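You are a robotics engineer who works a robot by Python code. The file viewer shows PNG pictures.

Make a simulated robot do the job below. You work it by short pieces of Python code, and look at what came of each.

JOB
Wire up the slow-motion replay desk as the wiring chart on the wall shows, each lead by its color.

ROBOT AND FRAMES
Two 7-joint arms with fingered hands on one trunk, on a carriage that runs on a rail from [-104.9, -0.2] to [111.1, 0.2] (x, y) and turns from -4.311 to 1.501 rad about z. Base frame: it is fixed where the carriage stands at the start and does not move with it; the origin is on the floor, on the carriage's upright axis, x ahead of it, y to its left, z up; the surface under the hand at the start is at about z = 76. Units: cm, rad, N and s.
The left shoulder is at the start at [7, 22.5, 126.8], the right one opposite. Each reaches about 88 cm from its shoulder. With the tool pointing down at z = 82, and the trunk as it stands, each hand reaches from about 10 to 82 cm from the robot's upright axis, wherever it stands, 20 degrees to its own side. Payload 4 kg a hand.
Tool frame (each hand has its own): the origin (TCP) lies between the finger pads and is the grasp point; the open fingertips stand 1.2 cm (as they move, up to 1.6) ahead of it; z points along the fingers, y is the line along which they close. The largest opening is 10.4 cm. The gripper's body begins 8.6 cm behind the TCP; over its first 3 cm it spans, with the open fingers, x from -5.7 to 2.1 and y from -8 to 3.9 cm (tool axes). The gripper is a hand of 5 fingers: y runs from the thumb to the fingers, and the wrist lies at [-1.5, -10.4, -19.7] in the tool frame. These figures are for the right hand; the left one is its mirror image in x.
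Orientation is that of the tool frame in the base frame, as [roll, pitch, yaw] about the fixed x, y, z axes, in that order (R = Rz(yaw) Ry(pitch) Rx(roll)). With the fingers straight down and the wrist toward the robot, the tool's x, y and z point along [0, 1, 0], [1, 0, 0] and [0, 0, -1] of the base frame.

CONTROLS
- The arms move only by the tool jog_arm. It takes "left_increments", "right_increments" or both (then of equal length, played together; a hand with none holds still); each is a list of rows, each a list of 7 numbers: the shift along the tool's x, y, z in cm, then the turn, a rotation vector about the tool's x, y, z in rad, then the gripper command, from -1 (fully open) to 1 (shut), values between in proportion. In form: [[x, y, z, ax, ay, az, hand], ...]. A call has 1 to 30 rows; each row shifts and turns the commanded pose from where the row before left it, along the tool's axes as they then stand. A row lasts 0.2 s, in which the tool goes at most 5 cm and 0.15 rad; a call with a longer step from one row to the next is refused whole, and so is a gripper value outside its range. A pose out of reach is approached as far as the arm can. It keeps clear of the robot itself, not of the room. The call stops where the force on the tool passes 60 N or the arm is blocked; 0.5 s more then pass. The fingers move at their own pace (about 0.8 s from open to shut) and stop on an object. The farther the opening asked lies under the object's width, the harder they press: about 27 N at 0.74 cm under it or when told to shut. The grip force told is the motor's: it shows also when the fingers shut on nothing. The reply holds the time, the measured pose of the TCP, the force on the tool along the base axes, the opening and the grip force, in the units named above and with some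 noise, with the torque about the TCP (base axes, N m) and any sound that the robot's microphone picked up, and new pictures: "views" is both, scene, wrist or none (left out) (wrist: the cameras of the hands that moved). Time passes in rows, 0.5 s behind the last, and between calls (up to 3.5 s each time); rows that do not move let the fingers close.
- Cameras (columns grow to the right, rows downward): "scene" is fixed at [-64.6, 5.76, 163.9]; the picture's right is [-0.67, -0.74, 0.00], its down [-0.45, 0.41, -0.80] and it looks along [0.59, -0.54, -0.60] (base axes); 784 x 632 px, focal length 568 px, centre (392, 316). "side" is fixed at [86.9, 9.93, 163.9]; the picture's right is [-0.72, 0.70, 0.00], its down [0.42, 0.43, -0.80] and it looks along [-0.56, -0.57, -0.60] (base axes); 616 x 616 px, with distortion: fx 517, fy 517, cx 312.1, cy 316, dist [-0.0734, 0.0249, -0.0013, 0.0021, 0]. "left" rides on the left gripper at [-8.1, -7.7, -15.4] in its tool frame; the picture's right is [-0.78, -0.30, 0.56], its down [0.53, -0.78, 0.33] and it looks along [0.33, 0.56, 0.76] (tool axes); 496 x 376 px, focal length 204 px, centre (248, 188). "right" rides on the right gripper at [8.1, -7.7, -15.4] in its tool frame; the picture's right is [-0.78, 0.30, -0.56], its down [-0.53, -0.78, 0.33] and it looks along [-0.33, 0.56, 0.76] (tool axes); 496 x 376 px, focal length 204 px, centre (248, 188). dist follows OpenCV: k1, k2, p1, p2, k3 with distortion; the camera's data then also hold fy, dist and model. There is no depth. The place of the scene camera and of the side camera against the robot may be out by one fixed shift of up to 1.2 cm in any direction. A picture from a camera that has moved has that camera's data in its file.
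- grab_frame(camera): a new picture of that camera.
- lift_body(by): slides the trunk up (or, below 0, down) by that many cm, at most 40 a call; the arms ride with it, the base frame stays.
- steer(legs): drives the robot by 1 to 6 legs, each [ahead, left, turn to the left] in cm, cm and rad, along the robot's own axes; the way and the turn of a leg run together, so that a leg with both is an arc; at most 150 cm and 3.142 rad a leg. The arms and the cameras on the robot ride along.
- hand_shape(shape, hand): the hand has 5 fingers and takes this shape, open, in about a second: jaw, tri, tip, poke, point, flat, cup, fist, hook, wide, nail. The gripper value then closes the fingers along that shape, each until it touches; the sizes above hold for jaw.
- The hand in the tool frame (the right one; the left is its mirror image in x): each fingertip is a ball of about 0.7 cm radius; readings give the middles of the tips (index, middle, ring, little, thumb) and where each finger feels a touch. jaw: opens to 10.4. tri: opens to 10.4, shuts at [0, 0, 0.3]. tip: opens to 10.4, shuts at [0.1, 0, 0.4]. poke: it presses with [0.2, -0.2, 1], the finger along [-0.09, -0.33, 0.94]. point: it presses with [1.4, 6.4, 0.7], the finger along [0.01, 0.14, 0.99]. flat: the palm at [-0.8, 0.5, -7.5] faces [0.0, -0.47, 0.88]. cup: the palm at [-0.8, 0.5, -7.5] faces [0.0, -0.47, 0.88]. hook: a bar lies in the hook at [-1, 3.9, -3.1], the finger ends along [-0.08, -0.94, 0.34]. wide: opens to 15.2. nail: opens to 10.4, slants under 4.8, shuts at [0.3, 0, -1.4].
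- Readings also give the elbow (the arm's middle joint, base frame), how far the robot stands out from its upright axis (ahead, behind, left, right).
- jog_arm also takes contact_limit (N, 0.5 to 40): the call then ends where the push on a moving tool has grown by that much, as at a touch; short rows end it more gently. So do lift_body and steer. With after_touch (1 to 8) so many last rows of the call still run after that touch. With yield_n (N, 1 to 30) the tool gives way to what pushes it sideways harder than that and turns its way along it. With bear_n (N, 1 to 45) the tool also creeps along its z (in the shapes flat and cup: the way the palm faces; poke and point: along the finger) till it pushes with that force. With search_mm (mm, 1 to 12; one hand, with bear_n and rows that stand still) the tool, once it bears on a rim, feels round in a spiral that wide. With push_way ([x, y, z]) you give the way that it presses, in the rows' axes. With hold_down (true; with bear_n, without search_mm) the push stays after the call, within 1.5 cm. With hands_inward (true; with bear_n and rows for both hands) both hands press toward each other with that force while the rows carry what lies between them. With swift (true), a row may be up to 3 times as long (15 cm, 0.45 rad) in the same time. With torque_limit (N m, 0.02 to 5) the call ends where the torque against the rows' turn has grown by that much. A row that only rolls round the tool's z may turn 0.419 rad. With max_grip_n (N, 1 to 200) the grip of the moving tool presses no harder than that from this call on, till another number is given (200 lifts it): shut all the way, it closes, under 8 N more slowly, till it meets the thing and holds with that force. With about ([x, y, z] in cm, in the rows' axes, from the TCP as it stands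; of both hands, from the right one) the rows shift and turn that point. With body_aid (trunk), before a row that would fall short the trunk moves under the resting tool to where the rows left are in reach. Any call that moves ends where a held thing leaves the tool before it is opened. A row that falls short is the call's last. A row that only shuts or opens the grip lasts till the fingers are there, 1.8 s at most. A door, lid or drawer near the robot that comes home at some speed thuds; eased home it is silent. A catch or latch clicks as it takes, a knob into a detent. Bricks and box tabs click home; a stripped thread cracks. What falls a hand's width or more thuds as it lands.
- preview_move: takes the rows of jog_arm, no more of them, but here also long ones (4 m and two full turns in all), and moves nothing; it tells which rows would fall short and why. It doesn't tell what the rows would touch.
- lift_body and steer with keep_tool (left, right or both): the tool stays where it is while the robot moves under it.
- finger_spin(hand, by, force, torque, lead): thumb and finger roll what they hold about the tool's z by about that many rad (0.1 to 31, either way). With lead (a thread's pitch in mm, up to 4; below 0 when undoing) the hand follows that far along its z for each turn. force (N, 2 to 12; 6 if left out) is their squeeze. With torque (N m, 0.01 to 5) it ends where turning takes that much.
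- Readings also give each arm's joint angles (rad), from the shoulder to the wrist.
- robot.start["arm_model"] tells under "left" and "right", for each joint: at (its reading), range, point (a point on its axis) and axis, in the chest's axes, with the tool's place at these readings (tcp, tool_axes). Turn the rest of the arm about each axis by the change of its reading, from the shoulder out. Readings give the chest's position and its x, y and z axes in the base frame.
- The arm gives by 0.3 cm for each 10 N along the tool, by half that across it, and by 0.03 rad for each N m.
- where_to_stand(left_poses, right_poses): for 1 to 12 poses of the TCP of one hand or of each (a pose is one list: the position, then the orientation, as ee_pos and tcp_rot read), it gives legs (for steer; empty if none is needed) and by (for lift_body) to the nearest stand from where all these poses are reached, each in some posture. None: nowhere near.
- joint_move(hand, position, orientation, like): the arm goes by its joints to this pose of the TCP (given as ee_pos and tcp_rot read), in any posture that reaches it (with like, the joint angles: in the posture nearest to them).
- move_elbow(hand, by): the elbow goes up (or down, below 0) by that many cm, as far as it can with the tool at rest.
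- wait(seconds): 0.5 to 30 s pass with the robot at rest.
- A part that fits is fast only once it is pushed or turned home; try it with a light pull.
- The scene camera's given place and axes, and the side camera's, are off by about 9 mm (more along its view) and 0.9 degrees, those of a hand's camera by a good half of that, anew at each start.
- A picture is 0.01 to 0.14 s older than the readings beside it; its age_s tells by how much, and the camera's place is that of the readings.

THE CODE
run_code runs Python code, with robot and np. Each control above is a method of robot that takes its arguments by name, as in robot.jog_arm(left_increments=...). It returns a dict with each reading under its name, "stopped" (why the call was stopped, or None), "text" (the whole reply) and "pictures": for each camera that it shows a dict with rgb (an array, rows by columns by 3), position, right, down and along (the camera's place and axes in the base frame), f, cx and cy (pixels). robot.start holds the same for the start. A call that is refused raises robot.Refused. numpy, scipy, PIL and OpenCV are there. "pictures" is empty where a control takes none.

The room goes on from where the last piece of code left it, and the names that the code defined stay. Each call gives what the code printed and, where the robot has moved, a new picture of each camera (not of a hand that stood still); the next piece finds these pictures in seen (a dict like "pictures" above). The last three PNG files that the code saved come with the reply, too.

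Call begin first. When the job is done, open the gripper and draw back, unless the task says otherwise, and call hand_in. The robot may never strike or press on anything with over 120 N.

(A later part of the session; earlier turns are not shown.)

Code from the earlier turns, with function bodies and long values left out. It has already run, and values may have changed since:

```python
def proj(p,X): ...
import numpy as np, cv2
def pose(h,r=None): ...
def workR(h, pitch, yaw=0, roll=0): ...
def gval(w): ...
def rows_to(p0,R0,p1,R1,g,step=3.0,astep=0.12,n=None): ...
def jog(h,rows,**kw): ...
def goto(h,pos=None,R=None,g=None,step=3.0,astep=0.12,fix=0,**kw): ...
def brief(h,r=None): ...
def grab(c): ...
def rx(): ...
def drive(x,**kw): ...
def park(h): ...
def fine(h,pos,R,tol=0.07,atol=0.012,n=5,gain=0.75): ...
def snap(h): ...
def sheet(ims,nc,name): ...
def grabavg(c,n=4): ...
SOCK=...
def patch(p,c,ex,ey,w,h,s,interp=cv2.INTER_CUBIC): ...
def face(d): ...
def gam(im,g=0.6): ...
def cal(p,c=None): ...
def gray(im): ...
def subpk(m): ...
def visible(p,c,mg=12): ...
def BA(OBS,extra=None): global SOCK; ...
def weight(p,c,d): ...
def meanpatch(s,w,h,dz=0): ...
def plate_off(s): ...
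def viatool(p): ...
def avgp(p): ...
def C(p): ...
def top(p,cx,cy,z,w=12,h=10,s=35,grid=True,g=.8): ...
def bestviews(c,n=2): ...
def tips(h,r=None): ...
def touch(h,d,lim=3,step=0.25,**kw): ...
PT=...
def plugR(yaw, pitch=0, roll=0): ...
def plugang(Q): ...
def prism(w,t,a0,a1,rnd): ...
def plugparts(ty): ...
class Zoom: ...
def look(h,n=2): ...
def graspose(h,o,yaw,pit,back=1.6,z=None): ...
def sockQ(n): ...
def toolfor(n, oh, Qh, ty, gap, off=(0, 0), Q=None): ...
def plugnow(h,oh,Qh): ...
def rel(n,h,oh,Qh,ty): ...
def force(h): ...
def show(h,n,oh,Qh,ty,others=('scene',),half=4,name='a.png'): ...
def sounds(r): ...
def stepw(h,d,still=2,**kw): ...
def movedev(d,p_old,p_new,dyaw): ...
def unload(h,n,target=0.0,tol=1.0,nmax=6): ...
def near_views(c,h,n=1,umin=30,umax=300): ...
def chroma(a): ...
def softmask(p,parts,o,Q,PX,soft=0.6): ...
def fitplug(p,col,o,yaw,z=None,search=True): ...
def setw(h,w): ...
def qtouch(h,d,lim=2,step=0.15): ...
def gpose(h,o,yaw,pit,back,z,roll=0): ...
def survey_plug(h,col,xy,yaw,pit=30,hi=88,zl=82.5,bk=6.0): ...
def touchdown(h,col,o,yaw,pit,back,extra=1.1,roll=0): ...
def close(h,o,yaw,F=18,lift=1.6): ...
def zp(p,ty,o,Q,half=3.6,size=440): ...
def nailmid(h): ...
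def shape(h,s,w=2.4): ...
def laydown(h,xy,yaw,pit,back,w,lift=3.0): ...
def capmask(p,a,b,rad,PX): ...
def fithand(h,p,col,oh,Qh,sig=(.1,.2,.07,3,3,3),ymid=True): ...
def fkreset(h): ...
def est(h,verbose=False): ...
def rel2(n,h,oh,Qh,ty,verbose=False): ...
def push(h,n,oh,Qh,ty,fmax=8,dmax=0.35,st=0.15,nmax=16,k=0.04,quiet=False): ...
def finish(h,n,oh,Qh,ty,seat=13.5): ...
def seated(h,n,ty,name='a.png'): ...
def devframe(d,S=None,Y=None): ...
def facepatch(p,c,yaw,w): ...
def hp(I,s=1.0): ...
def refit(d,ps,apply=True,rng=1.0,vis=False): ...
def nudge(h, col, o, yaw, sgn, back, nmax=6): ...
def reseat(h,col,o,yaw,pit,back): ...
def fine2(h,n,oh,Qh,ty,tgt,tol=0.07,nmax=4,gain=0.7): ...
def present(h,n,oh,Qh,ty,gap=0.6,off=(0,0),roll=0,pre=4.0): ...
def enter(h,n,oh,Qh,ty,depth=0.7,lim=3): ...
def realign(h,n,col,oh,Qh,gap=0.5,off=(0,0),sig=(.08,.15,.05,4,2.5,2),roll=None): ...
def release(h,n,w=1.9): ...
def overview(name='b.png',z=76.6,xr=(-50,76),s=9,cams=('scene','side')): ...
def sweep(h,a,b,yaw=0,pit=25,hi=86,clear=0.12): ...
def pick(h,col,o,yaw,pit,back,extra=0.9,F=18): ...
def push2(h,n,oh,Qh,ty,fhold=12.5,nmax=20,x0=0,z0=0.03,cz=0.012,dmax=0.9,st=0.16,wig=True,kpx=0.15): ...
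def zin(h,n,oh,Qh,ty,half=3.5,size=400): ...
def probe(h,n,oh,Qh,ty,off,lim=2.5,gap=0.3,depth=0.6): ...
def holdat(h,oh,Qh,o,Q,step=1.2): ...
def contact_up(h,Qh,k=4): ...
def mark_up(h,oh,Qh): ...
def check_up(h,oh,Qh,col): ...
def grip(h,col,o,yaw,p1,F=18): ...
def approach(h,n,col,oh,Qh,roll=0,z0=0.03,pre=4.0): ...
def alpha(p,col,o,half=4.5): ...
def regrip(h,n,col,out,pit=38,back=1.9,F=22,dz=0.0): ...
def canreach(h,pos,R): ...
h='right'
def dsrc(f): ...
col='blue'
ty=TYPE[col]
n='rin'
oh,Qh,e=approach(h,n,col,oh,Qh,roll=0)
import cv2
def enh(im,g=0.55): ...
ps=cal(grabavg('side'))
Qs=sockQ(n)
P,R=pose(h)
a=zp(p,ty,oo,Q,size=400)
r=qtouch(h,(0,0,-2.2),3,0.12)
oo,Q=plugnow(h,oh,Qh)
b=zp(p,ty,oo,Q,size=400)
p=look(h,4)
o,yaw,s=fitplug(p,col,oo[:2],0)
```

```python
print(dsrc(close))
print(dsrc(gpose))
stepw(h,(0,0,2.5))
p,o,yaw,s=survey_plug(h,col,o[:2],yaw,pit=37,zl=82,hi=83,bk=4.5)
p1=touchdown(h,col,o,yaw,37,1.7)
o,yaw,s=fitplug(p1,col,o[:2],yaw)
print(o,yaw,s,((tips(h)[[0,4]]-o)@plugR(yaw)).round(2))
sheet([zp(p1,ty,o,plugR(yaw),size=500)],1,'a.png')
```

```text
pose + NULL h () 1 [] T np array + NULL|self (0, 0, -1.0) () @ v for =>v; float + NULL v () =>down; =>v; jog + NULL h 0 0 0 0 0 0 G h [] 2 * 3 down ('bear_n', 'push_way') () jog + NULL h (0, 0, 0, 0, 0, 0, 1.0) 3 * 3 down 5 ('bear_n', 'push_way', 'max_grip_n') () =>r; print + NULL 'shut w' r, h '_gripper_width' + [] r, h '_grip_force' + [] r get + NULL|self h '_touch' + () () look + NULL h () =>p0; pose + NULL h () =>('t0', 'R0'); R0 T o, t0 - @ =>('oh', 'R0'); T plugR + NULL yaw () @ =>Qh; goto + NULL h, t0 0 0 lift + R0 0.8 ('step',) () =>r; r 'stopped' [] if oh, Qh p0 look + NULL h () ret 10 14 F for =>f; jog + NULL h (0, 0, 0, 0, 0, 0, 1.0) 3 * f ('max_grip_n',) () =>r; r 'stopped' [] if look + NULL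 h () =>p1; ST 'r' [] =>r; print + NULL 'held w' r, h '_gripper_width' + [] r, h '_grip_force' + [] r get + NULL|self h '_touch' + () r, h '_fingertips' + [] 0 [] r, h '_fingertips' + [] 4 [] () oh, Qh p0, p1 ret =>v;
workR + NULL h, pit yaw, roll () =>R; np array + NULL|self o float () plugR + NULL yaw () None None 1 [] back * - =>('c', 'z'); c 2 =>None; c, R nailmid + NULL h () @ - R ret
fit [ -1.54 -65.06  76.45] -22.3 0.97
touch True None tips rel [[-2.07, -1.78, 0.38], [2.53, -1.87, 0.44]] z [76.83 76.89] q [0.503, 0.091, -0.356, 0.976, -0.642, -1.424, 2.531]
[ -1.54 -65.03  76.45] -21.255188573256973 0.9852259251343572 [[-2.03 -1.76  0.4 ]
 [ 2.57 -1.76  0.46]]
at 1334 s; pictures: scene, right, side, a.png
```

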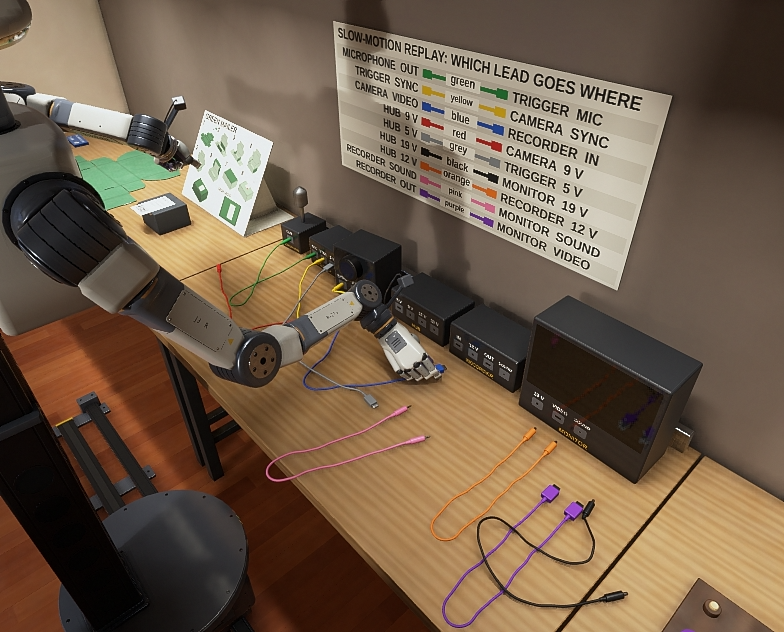

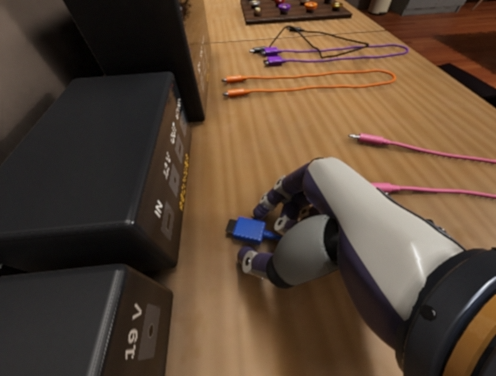

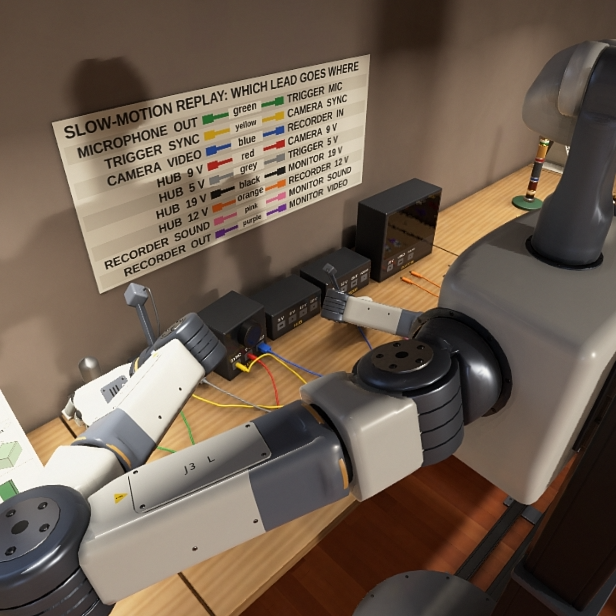

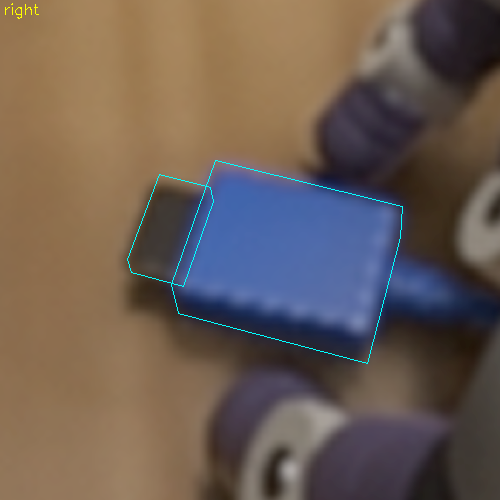

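```python
stepw(h,(0,0,0.15),0); stepw(h,plugR(yaw)[:,0]*-0.15,2); qtouch(h,(0,0,-0.6))
p1=look(h,6)
oh,Qh,p2,p3=close(h,o,yaw,22)
oh0,Qh0=oh.copy(),Qh.copy()
p3=look(h,6)
def rawcrop(p,x0=215,y0=200,w=70,hh=60,k=8):
    return cv2.resize(enh(p['rgb'][y0:y0+hh,x0:x0+w],0.7),None,fx=k,fy=k,interpolation=cv2.INTER_CUBIC)
P,R=pose(h)
goto(h,np.array([-1,-63,81.]),workR(h,37,0),step=0.5,astep=0.05)
p4=look(h,6)
sheet([rawcrop(q) for q in (p1,p2,p3,p4)],2,'a.png')
for q in (p4,):
    fithand(h,q,col,oh0,Qh0,sig=(0.15,0.3,0.03,4,1,1))
    fithand(h,q,col,oh0,Qh0,sig=(0.15,0.3,0.1,4,10,10))
```

```text
shut w 1.48 5.4 [[-0.04, 1.02, 0.63], None, None, None, [-0.04, -1.4, 0.59]]
held w 1.31 10.0 [[0.03, 0.89, 0.47], None, None, None, [0.13, -1.24, 0.33]] [0.17, 1.45, 0.51] [0.06, -1.7, 0.28]
inhand d(side,fwd,up,yaw,pitch,roll) [ 0.01  0.22  0.    0.38 -0.19  0.06] tip shift [ 0.03  0.22 -0.01]
inhand d(side,fwd,up,yaw,pitch,roll) [ 0.01  0.24  0.02 -0.85 -6.03  2.99] tip shift [-0.02  0.22 -0.24]
at 1346 s; pictures: scene, right, side, a.png
```

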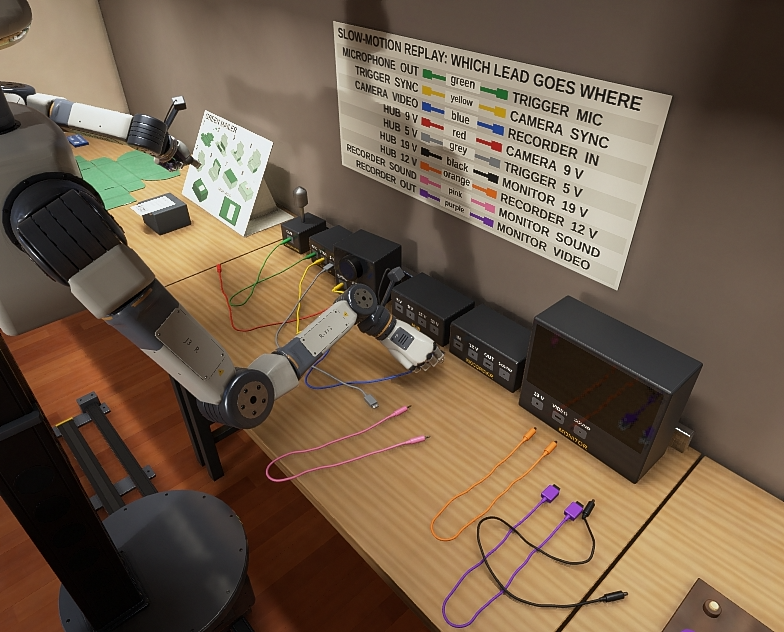

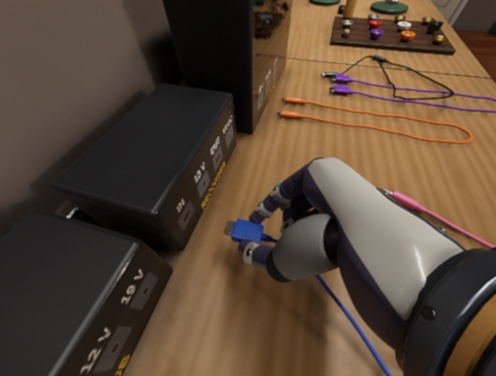

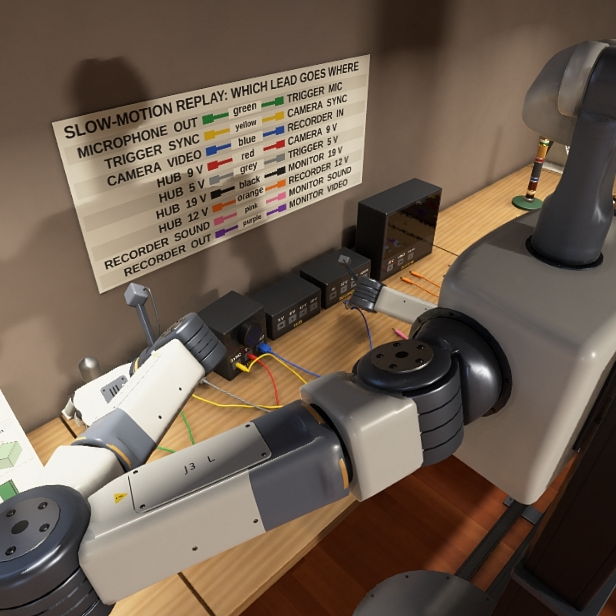

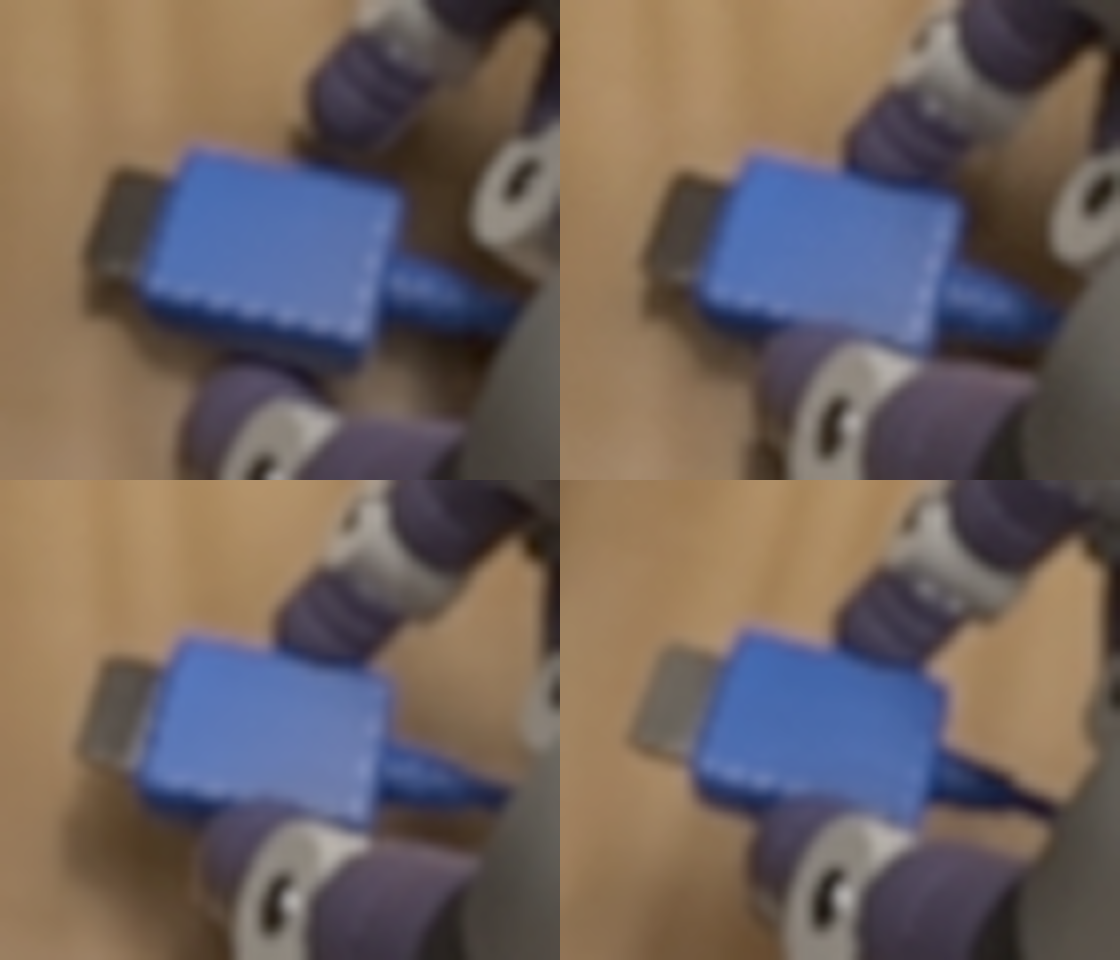

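```python
print(p4.keys())
for nm,q in (('p1',p1),('p2',p2),('p3',p3),('p4',p4)):
    qq=dict(p4);qq['rgb']=q['rgb']
    print(nm,end=' ')
    fithand(h,qq,col,oh0,Qh0,sig=(0.3,0.3,0.03,10,20,20),ymid=False)
print(dsrc(realign)); print(dsrc(alpha))
```

```text
dict_keys(['position', 'right', 'down', 'along', 'f', 'cx', 'cy', 'age_s', 'rgb', 'tool', 'cam'])
p1 inhand d(side,fwd,up,yaw,pitch,roll) [ -0.13   0.17   0.    -1.77 -13.3    9.4 ] tip shift [-0.16  0.1  -0.57]
p2 inhand d(side,fwd,up,yaw,pitch,roll) [ -0.24   0.26   0.     3.13 -22.06  12.59] tip shift [-0.    0.08 -0.91]
p3 inhand d(side,fwd,up,yaw,pitch,roll) [ -0.08   0.26   0.     0.78 -18.46   4.7 ] tip shift [-0.02  0.13 -0.79]
p4 inhand d(side,fwd,up,yaw,pitch,roll) [ -0.03   0.28  -0.    -3.28 -12.06   4.38] tip shift [-0.15  0.22 -0.53]
TYPE col [] =>ty; look + NULL h () =>p; fithand + NULL h, p col, oh Qh, sig () =>('oh', 'Qh'); roll if plugang + NULL plugnow + NULL h, oh Qh () 1 [] () 2 [] =>roll; toolfor + NULL n, oh Qh, ty gap, off plugR + NULL YAW DOF n [] [] 0 roll () () =>('t', 'R'); goto + NULL h, t R 0.3 0.03 ('step', 'astep') () print + NULL 'realigned' fine2 + NULL h, n oh, Qh ty, off 0 [] gap neg off 1 [] () plugang + NULL plugnow + NULL h, oh Qh () 1 [] () () oh, Qh ret
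_alpha0 + NULL p, col o, half () =>('PX', 'A'); col 'yellow' bool(==) if p 'rgb' [] PX None None 1 [] astype + NULL|self int () PX None None 0 [] astype + NULL|self int () [] astype + NULL|self float () =>('I', 'I'); None None 1 [] I None None 2 [] - np maximum + NULL|self I None None 0 [] I None None 2 [] - 15 () / =>('k', 'I'); None None 0 [] I None None 2 [] - I None None 0 [] 5 + / =>sat; abs + NULL k 0.55 - () 0.12 < sat 0.25 > & =>('w', 'w'); sum + NULL|self () 30 bool(>) if np median + NULL|self k, w [] () 0.55 =>k0; np clip + NULL|self k, k0 - 0.04 - 0.2 / 0 1 () np clip + NULL|self sat 0.2 - 0.2 / 0 1 () * k 1.15 < * =>A; PX, A ret
at 1346 s; pictures: none, as the robot has not moved
```

```python
def tweak(oh,Qh,side=0,fwd=0,up=0,yaw=0,pitch=0,roll=0):
    # pitch + = nose up, about the pinch 1.7 behind the body front
    piv=oh-1.7*Qh[:,1]
    c,s=np.cos(np.radians(pitch)),np.sin(np.radians(pitch))
    Rp=np.array([[1,0,0],[0,c,-s],[0,s,c]])
    c,s=np.cos(np.radians(yaw)),np.sin(np.radians(yaw))
    Ry=np.array([[c,s,0],[-s,c,0],[0,0,1]])
    c,s=np.cos(np.radians(roll)),np.sin(np.radians(roll))
    Rr=np.array([[c,0,-s],[0,1,0],[s,0,c]])
    Q2=Qh@Ry@Rp@Rr
    return piv+Qh@np.array([side,fwd,up])+1.7*Q2[:,1],Q2
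oh,Qh=tweak(oh0,Qh0,fwd=0.15,pitch=4,yaw=-1)
print(plugang(plugnow(h,oh,Qh)[1]),plugang(plugnow(h,oh0,Qh0)[1]),plugR(0,10,0),plugR(0,0,10))
present(h,n,oh,Qh,ty,off=(0,0),roll=0,pre=3.0,gap=0.8)
i0=zin(h,n,oh,Qh,ty,3,450)
for off in [(0,0.0),(0,-0.17),(0,0.17),(-0.13,0),(0.13,0)]:
    e,F=probe(h,n,oh,Qh,ty,off,lim=2.5)
    if e[1]>0.2: break
sheet([i0,zin(h,n,oh,Qh,ty,3,450)],2,'a.png')
```

```text
[ 0.02  3.66 -0.19] [ 1.   -0.35 -0.18] [[ 1.    0.    0.  ]
 [ 0.   -0.98  0.17]
 [ 0.    0.17  0.98]] [[ 0.98  0.   -0.17]
 [ 0.   -1.    0.  ]
 [ 0.17  0.    0.98]]
presented [ 0.03 -0.83 -0.02] [ 0.04 -0.01  0.2 ] q [0.489, 0.232, -0.386, 1.162, -0.419, -1.26, 2.126] [[0.16, 0.86, 0.49], None, None, None, [0.18, -1.23, 0.28]]
probe (0, 0.0) from [ 0.01 -0.29  0.06] to [0.12 0.03 0.09] F [ 0.03 -1.01 -0.29] True []
probe (0, -0.17) from [-0.02 -0.31 -0.22] to [-0.05  0.   -0.25] F [ 0.17 -1.66 -0.32] True []
probe (0, 0.17) from [ 0.01 -0.31  0.13] to [0.04 0.11 0.27] F [-0.47 -1.87 -0.07] True []
probe (-0.13, 0) from [-0.09 -0.37  0.02] to [-0.18  0.08 -0.05] F [-0.1  -1.49 -0.22] True []
probe (0.13, 0) from [ 0.1  -0.28 -0.03] to [ 0.09  0.07 -0.15] F [-0.01 -0.76 -0.12] True []
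at 1370 s; pictures: scene, right, side, a.png
```

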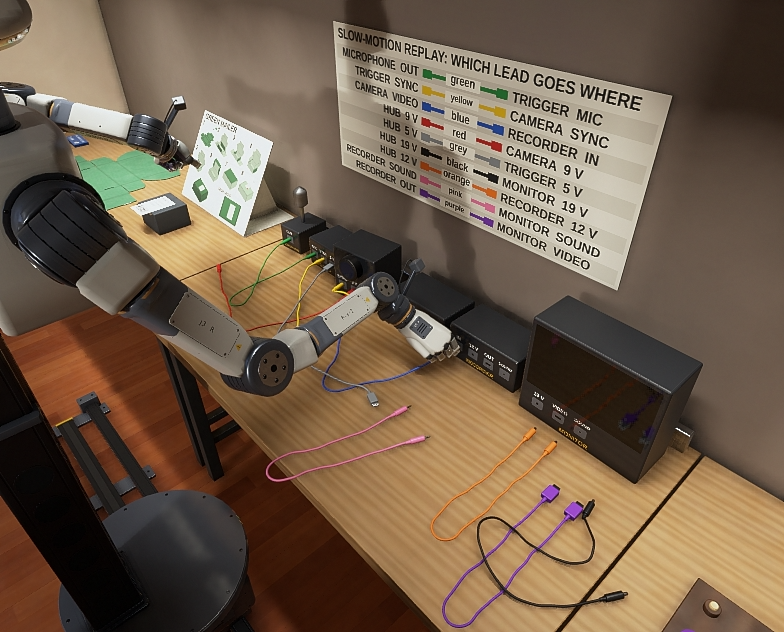

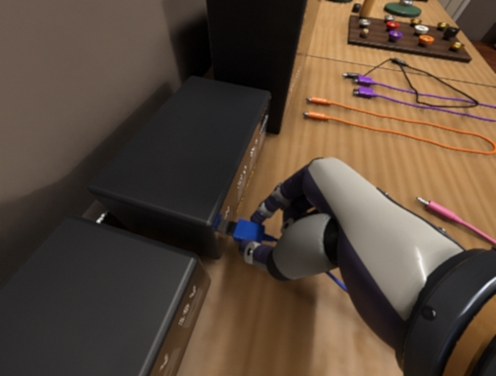

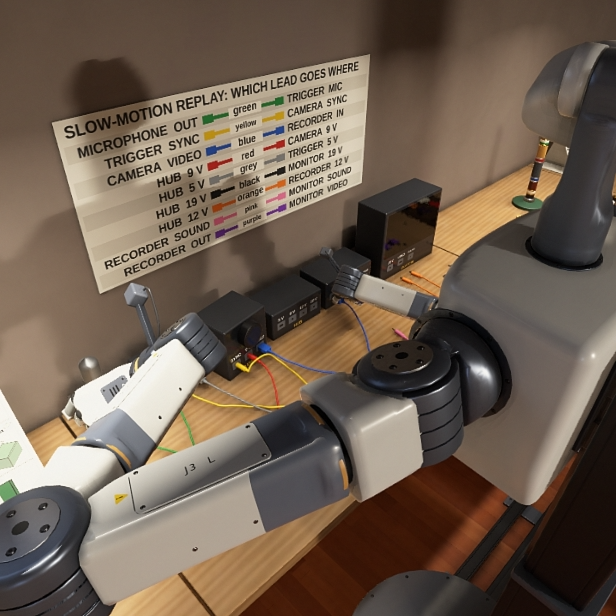

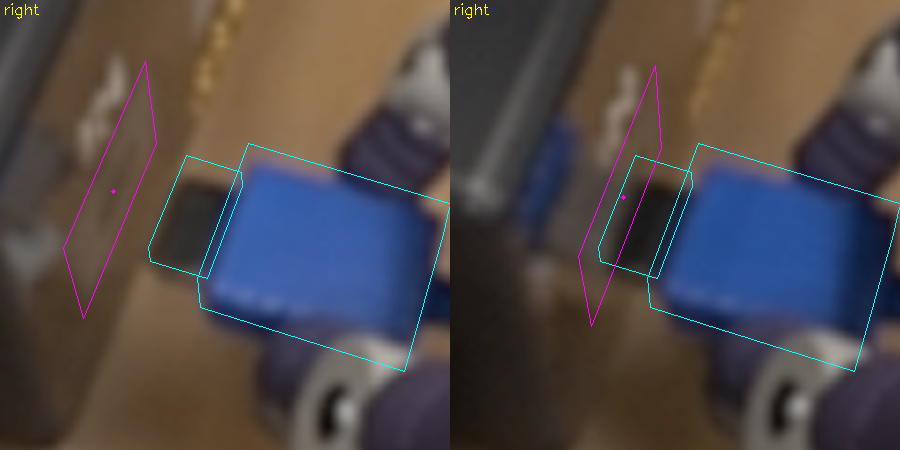

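```python
stepw(h,(0,2.5,0))
p5=look(h,6)
oo,Q=plugnow(h,oh,Qh)
o0,Q0=plugnow(h,oh0,Qh0)
def rawcrop2(p,items,x0=215,y0=200,w=70,hh=60,k=8):
    im=rawcrop(p,x0,y0,w,hh,k).copy()
    for (o_,Q_,c) in items:
        K=PT[ty]
        for pts in ([(-K['w']/2,0,K['t']/2),(K['w']/2,0,K['t']/2),(K['w']/2,-K['L'],K['t']/2),(-K['w']/2,-K['L'],K['t']/2)],
                    [(-K['pw']/2,0,K['pt']/2),(-K['pw']/2,K['pl'],K['pt']/2),(K['pw']/2,K['pl'],K['pt']/2),(K['pw']/2,0,K['pt']/2)]):
            uv=np.array([proj(p,o_+Q_@np.array(q))[0] for q in pts])
            uv=((uv-[x0,y0]+0.5)*k)
            cv2.polylines(im,[np.round(uv).astype(np.int32)],True,c,1,cv2.LINE_AA)
    return im
def asnow(q,ref):
    qq=dict(ref);qq['rgb']=q['rgb'];return qq
sheet([rawcrop2(asnow(q,p5),[(o0,Q0,(255,255,0)),(oo,Q,(255,0,0))]) for q in (p1,p2,p4,p5)],2,'a.png')
print(dsrc(look));print(dsrc(plugnow));print(dsrc(rel2));print(dsrc(zin))
```

```text
upd + NULL robot wait + NULL|self 0.5 ('seconds',) () () =>r; range + NULL n () i for =>i; grab + NULL h () =>ps; =>i; ps 0 [] =>p; np mean + NULL|self ps q for =>('q', 'q'); 'rgb' [] =>q; 0 () round + NULL|self () astype + NULL|self np uint8 () p 'rgb' =>None; pose + NULL h () p 'tool' =>None; C + NULL p () ret =>i; =>q;
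pose + NULL h () =>('t', 'R'); t, R oh @ + R, Qh @ ret
est + NULL h, verbose () =>('t', 'R'); t, R oh, Qh None None 1 [] PT ty [] 'pl' [] * + @ + =>tip; sockQ + NULL n () T tip SOCK n [] - @ ret
look + NULL h () =>p; plugnow + NULL h, oh Qh () =>('oo', 'Q'); Zoom + NULL p, oo half, size () plug + NULL|self ty, oo Q () sock + NULL|self n () im ret
at 1371 s; pictures: scene, right, side, a.png
```

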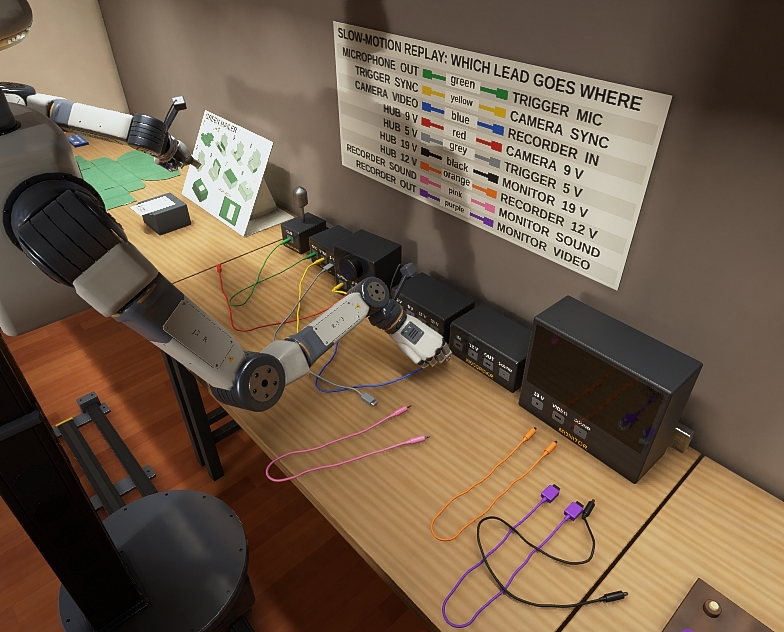

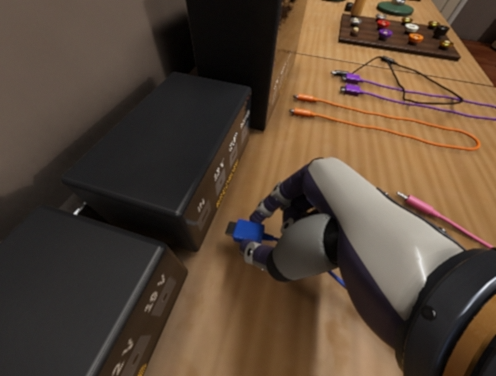

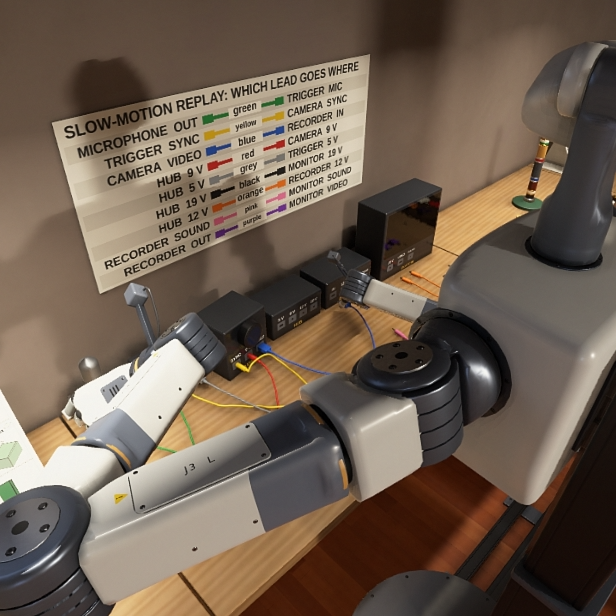

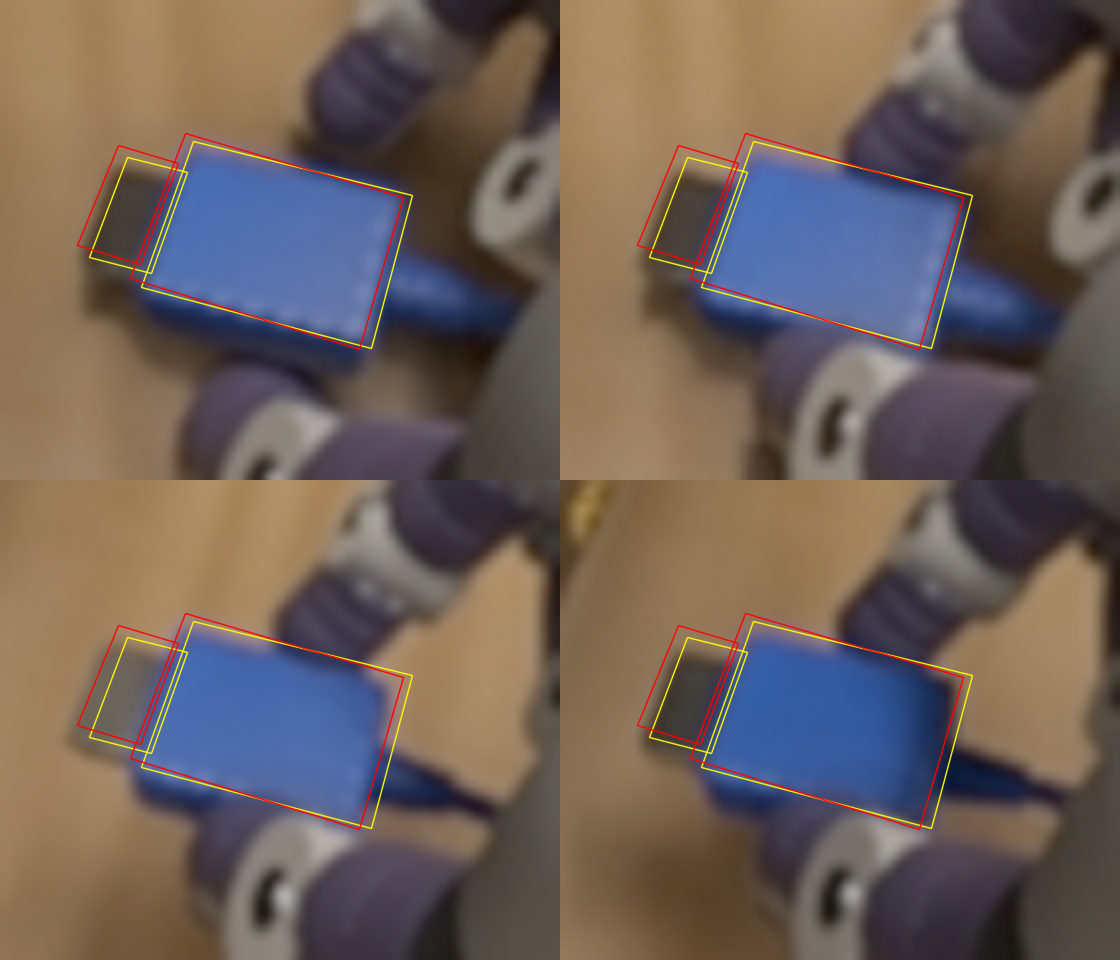

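```python
oh,Qh=tweak(oh0,Qh0,fwd=0.1,side=0.12,up=-0.12)
present(h,n,oh,Qh,ty,off=(0,0),roll=0,pre=2.0,gap=0.7)
i0=zin(h,n,oh,Qh,ty,3,450)
for off in [(0,0.0),(0,0.15),(-0.13,0.05)]:
    e,F=probe(h,n,oh,Qh,ty,off,lim=3)
    if e[1]>0.15: break
sheet([i0,zin(h,n,oh,Qh,ty,3,450)],2,'a.png')
```

```text
presented [ 0.02 -0.69  0.06] [-0.02 -0.06  0.05] q [0.459, 0.218, -0.358, 1.169, -0.49, -1.21, 2.189] [[0.1, 1.0, 0.48], None, None, None, [0.06, -1.11, 0.38]]
probe (0, 0.0) from [ 0.05 -0.26 -0.01] to [-0.05  0.17  0.02] F [-0.21 -1.1   0.22] True []
at 1380 s; pictures: scene, right, side, a.png
```

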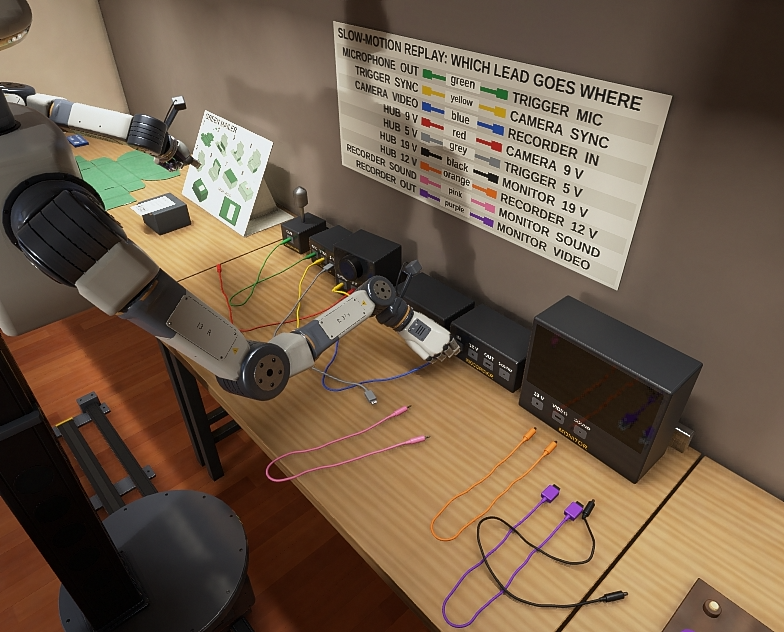

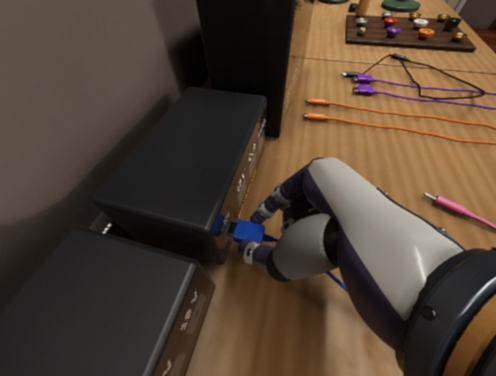

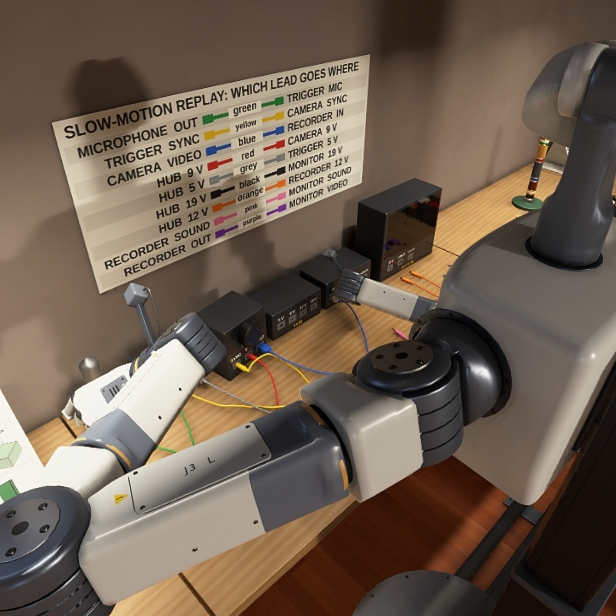

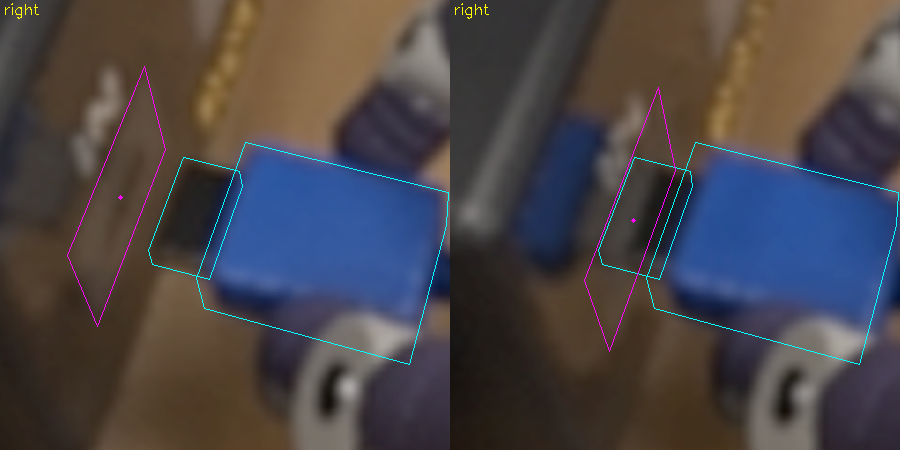

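```python
s=push2(h,n,oh,Qh,ty,fhold=7,nmax=6,wig=False,z0=0.03)
print(s);brief(h)
sheet([zin(h,n,oh,Qh,ty,3,450)],1,'a.png')
```

```text
[-0.07 0.26 -0.03|0.2 -2.6 0.0] [-0.14 0.29 0.03|0.2 -4.6 0.8] [-0.06 0.54 0.03|-0.2 -6.3 1.2] w 1.15 21.6
[]
ee_pos: [-1.13, -68.13, 80.6] | tcp_rot: [3.141, -0.65, -1.591] | wrist_force: [-0.4, 6.6, 0.8] | mean force: [-0.18, 6.32, 1.2] | moment: [0.04, 0.0, -0.01] | gripper_width: 1.15 | grip_force: 21.6 | touch: [[-0.01, 1.0, 0.38], -, -, -, [0.03, -1.04, 0.28]] | joint angles: [0.503, 0.201, -0.358, 1.1, -0.496, -1.187, 2.19]
at 1383 s; pictures: scene, right, side, a.png
```

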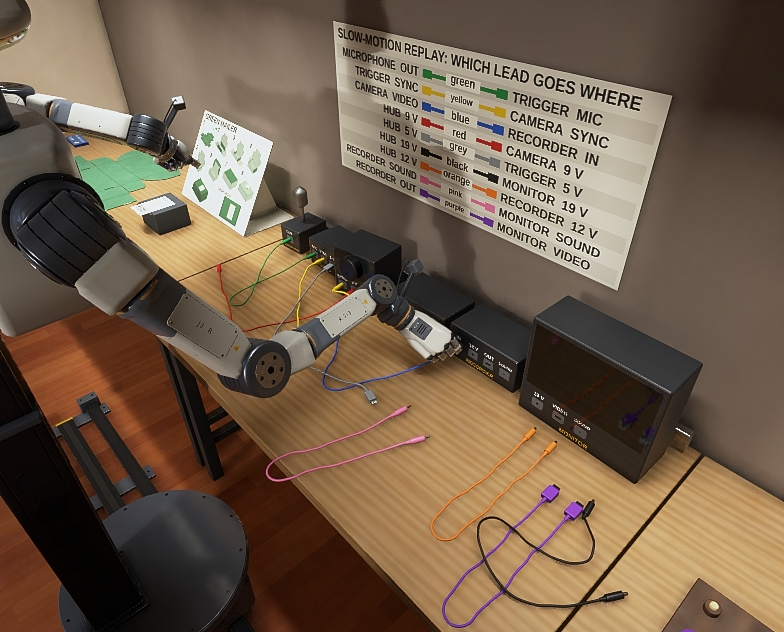

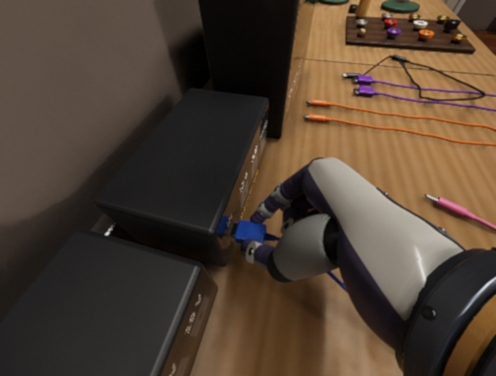

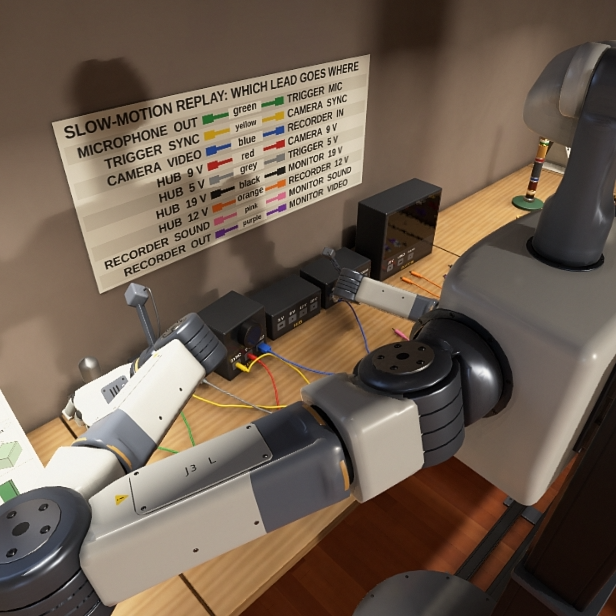

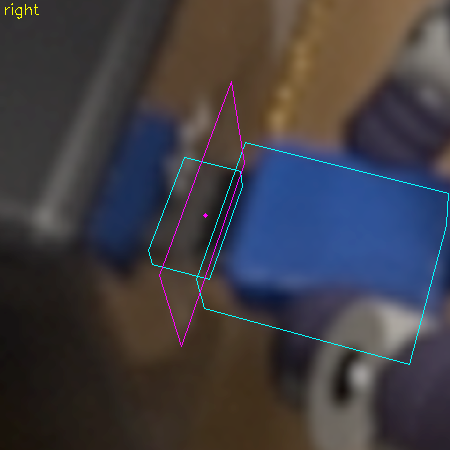

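```python
s=push2(h,n,oh,Qh,ty,fhold=13.5,nmax=16,dmax=0.9,x0=-0.05)
print(s);brief(h)
sheet([zin(h,n,oh,Qh,ty,3,450)],1,'a.png')
```

```text
[-0.06 0.54 0.06|0.0 -7.2 1.0] [-0.09 0.69 0.18|-0.2 -9.6 1.1] [-0.06 0.72 0.09|0.4 -11.8 1.2] [-0.12 0.84 0.12|0.1 -12.4 1.3] [-0.12 0.84 0.12|-0.1 -12.5 0.6] [-0.11 0.88 0.10|-0.8 -13.5 1.0] [-0.09 0.79 0.17|-0.7 -14.3 -0.5] [-0.08 0.78 0.19|-1.0 -12.9 -1.4] [-0.07 0.77 0.22|-1.4 -12.5 -2.1] [-0.12 0.91 0.28|-0.0 -14.9 -3.6] [-0.11 0.88 0.27|-0.1 -14.4 -3.6] [-0.12 0.87 0.29|-1.6 -14.0 -2.7] [-0.11 0.90 0.32|-2.1 -14.1 -3.1] [-0.12 0.89 0.33|-0.9 -13.9 -3.8] [-0.14 0.89 0.31|-0.2 -14.3 -2.8] [-0.14 0.88 0.29|0.3 -14.6 -1.5] w 1.1 22.0
[]
ee_pos: [-1.3, -68.51, 81.02] | tcp_rot: [3.139, -0.641, -1.59] | wrist_force: [0.8, 15.3, -2.1] | mean force: [0.29, 14.65, -1.54] | moment: [0.1, 0.08, 0.08] | gripper_width: 1.1 | grip_force: 22.0 | touch: [[0.06, 0.96, 0.32], -, -, -, [0.08, -1.15, 0.37]] | joint angles: [0.52, 0.194, -0.354, 1.079, -0.497, -1.189, 2.18]
at 1398 s; pictures: scene, right, side, a.png
```

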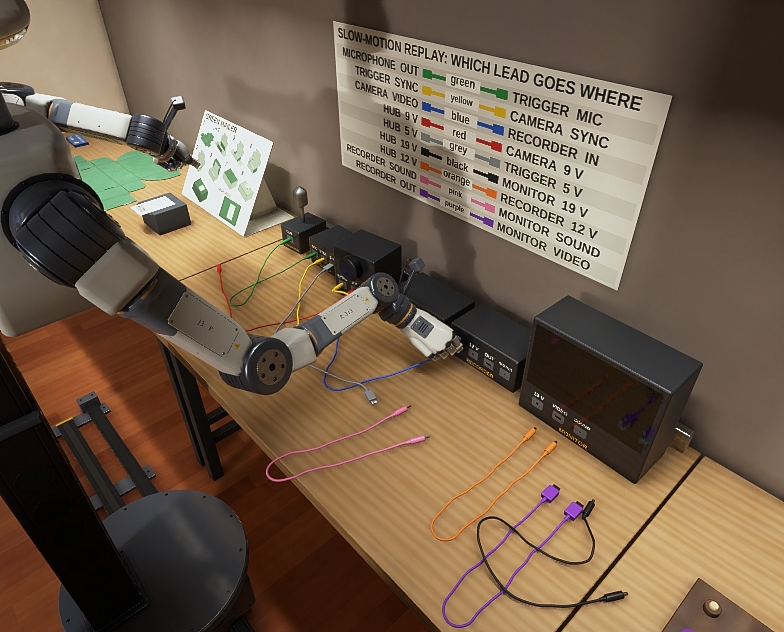

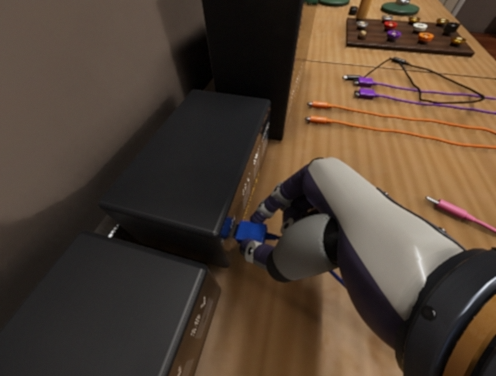

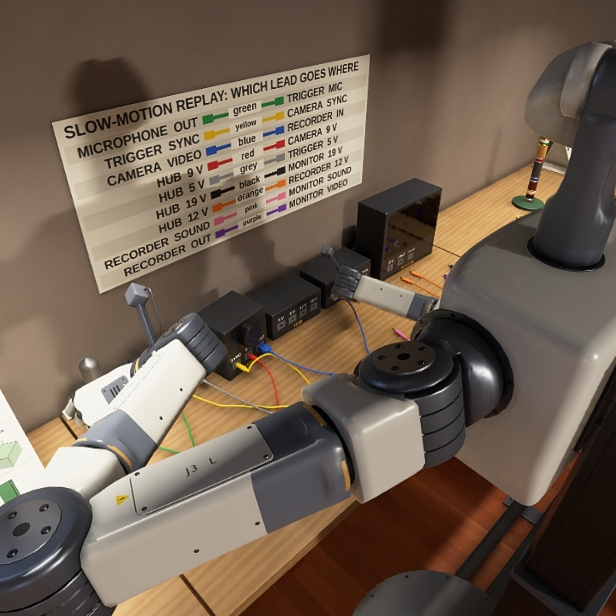

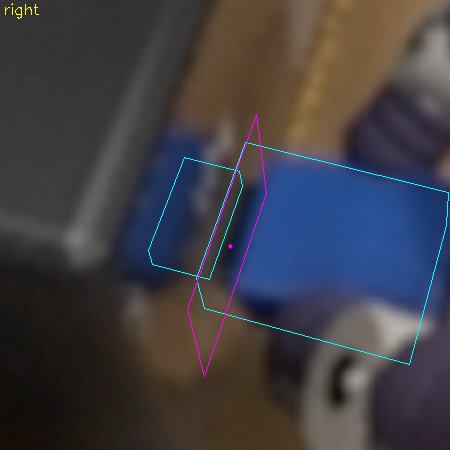

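```python
def wig(h,n,oh,Qh,ty,pts,f=14,rep=2):
    Qs=sockQ(n);log=[];s=[]
    for (x,z) in pts:
        for k in range(rep):
            F=Qs.T@force(h);e=rel2(n,h,oh,Qh,ty)
            d=np.array([np.clip(0.9*(x-e[0]),-0.2,0.2),np.clip((f+F[1])*0.04,-0.1,0.15),np.clip(0.9*(z-e[2]),-0.2,0.2)])
            if abs(F[0])>4 and F[0]*d[0]<0:d[0]=0
            if abs(F[2])>4 and F[2]*d[2]<0:d[2]=0
            r=stepw(h,Qs@d,3);s=sounds(r);F=Qs.T@force(h);e=rel2(n,h,oh,Qh,ty)
            log.append('[%.2f %.2f %.2f|%.1f %.1f %.1f]%s'%(*e,*F,s if s else ''))
            if s or r['stopped'] or e[1]>PT[ty]['pl']+1.0: print(' '.join(log));return s
    print(' '.join(log));return s
s=wig(h,n,oh,Qh,ty,[(-0.1,0.1),(-0.1,-0.05),(-0.1,-0.18),(0.1,0.0),(0.2,0.1),(-0.3,0.05)],f=14.5)
sheet([zin(h,n,oh,Qh,ty,3,450)],1,'a.png')
```

```text
[-0.15 0.84 0.21|-0.6 -16.2 0.4] [-0.09 0.78 0.08|-1.4 -15.1 0.5] [-0.07 0.79 0.07|-1.7 -15.1 1.0] [-0.02 0.80 0.07|-0.9 -14.0 1.3] [-0.04 0.90 -0.15|0.4 -12.7 1.7] [0.01 1.08 -0.05|1.4 -12.9 2.9]['heard: snap']
at 1405 s; pictures: scene, right, side, a.png
```

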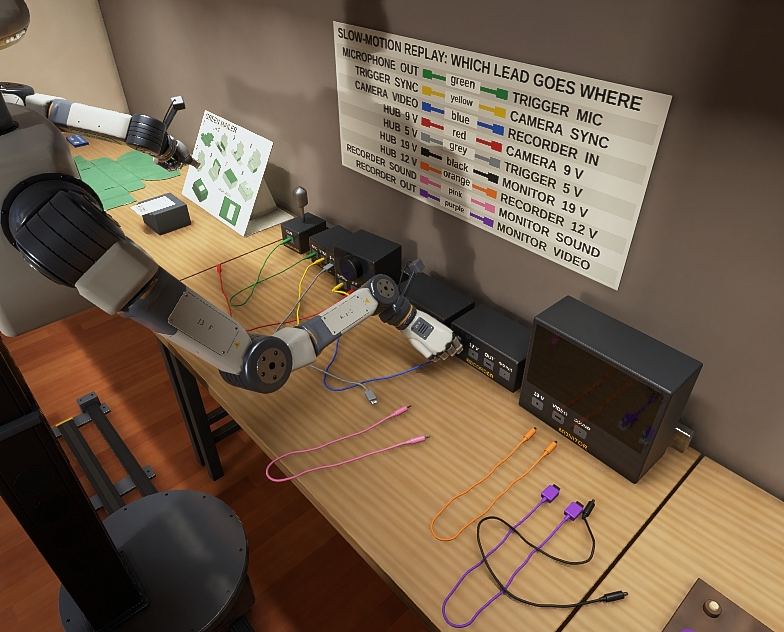

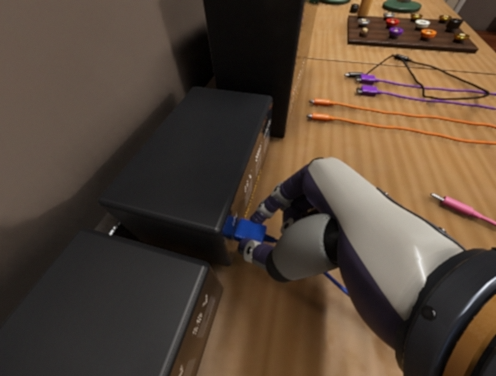

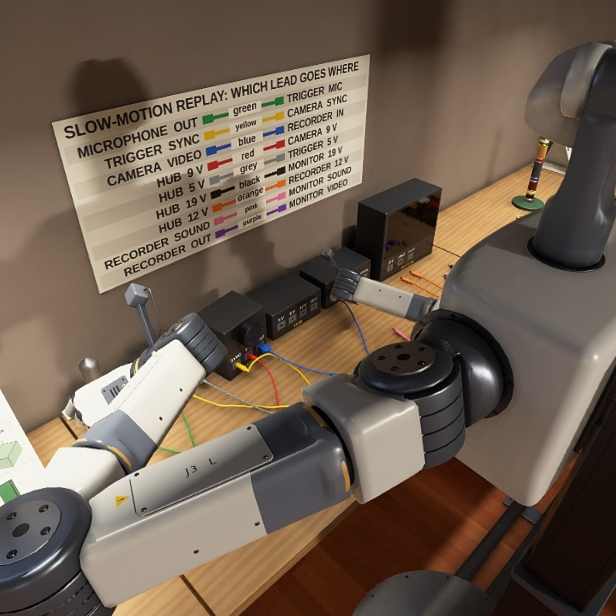

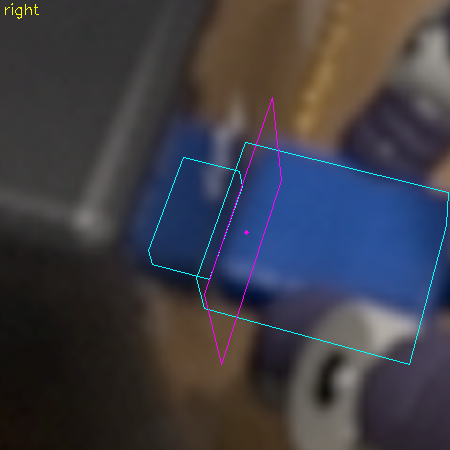

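```python
finish(h,n,oh,Qh,ty,seat=12)
p=look(h,4)
refit('rec',[p,cal(grabavg('scene'))],False)
park(h)
drive(70)
overview(xr=(-20,76),s=11,cams=('scene',))
```

```text
pull test [-0.85  2.    0.63] moved 0.08 depth 1.01 [] [-0.42  0.66  0.37]
refit rec dx,dy [-0.06 -0.12] dyaw -0.07 ncc [0.88, 0.88]
at 1425 s; pictures: scene, right, left, side, b.png
```

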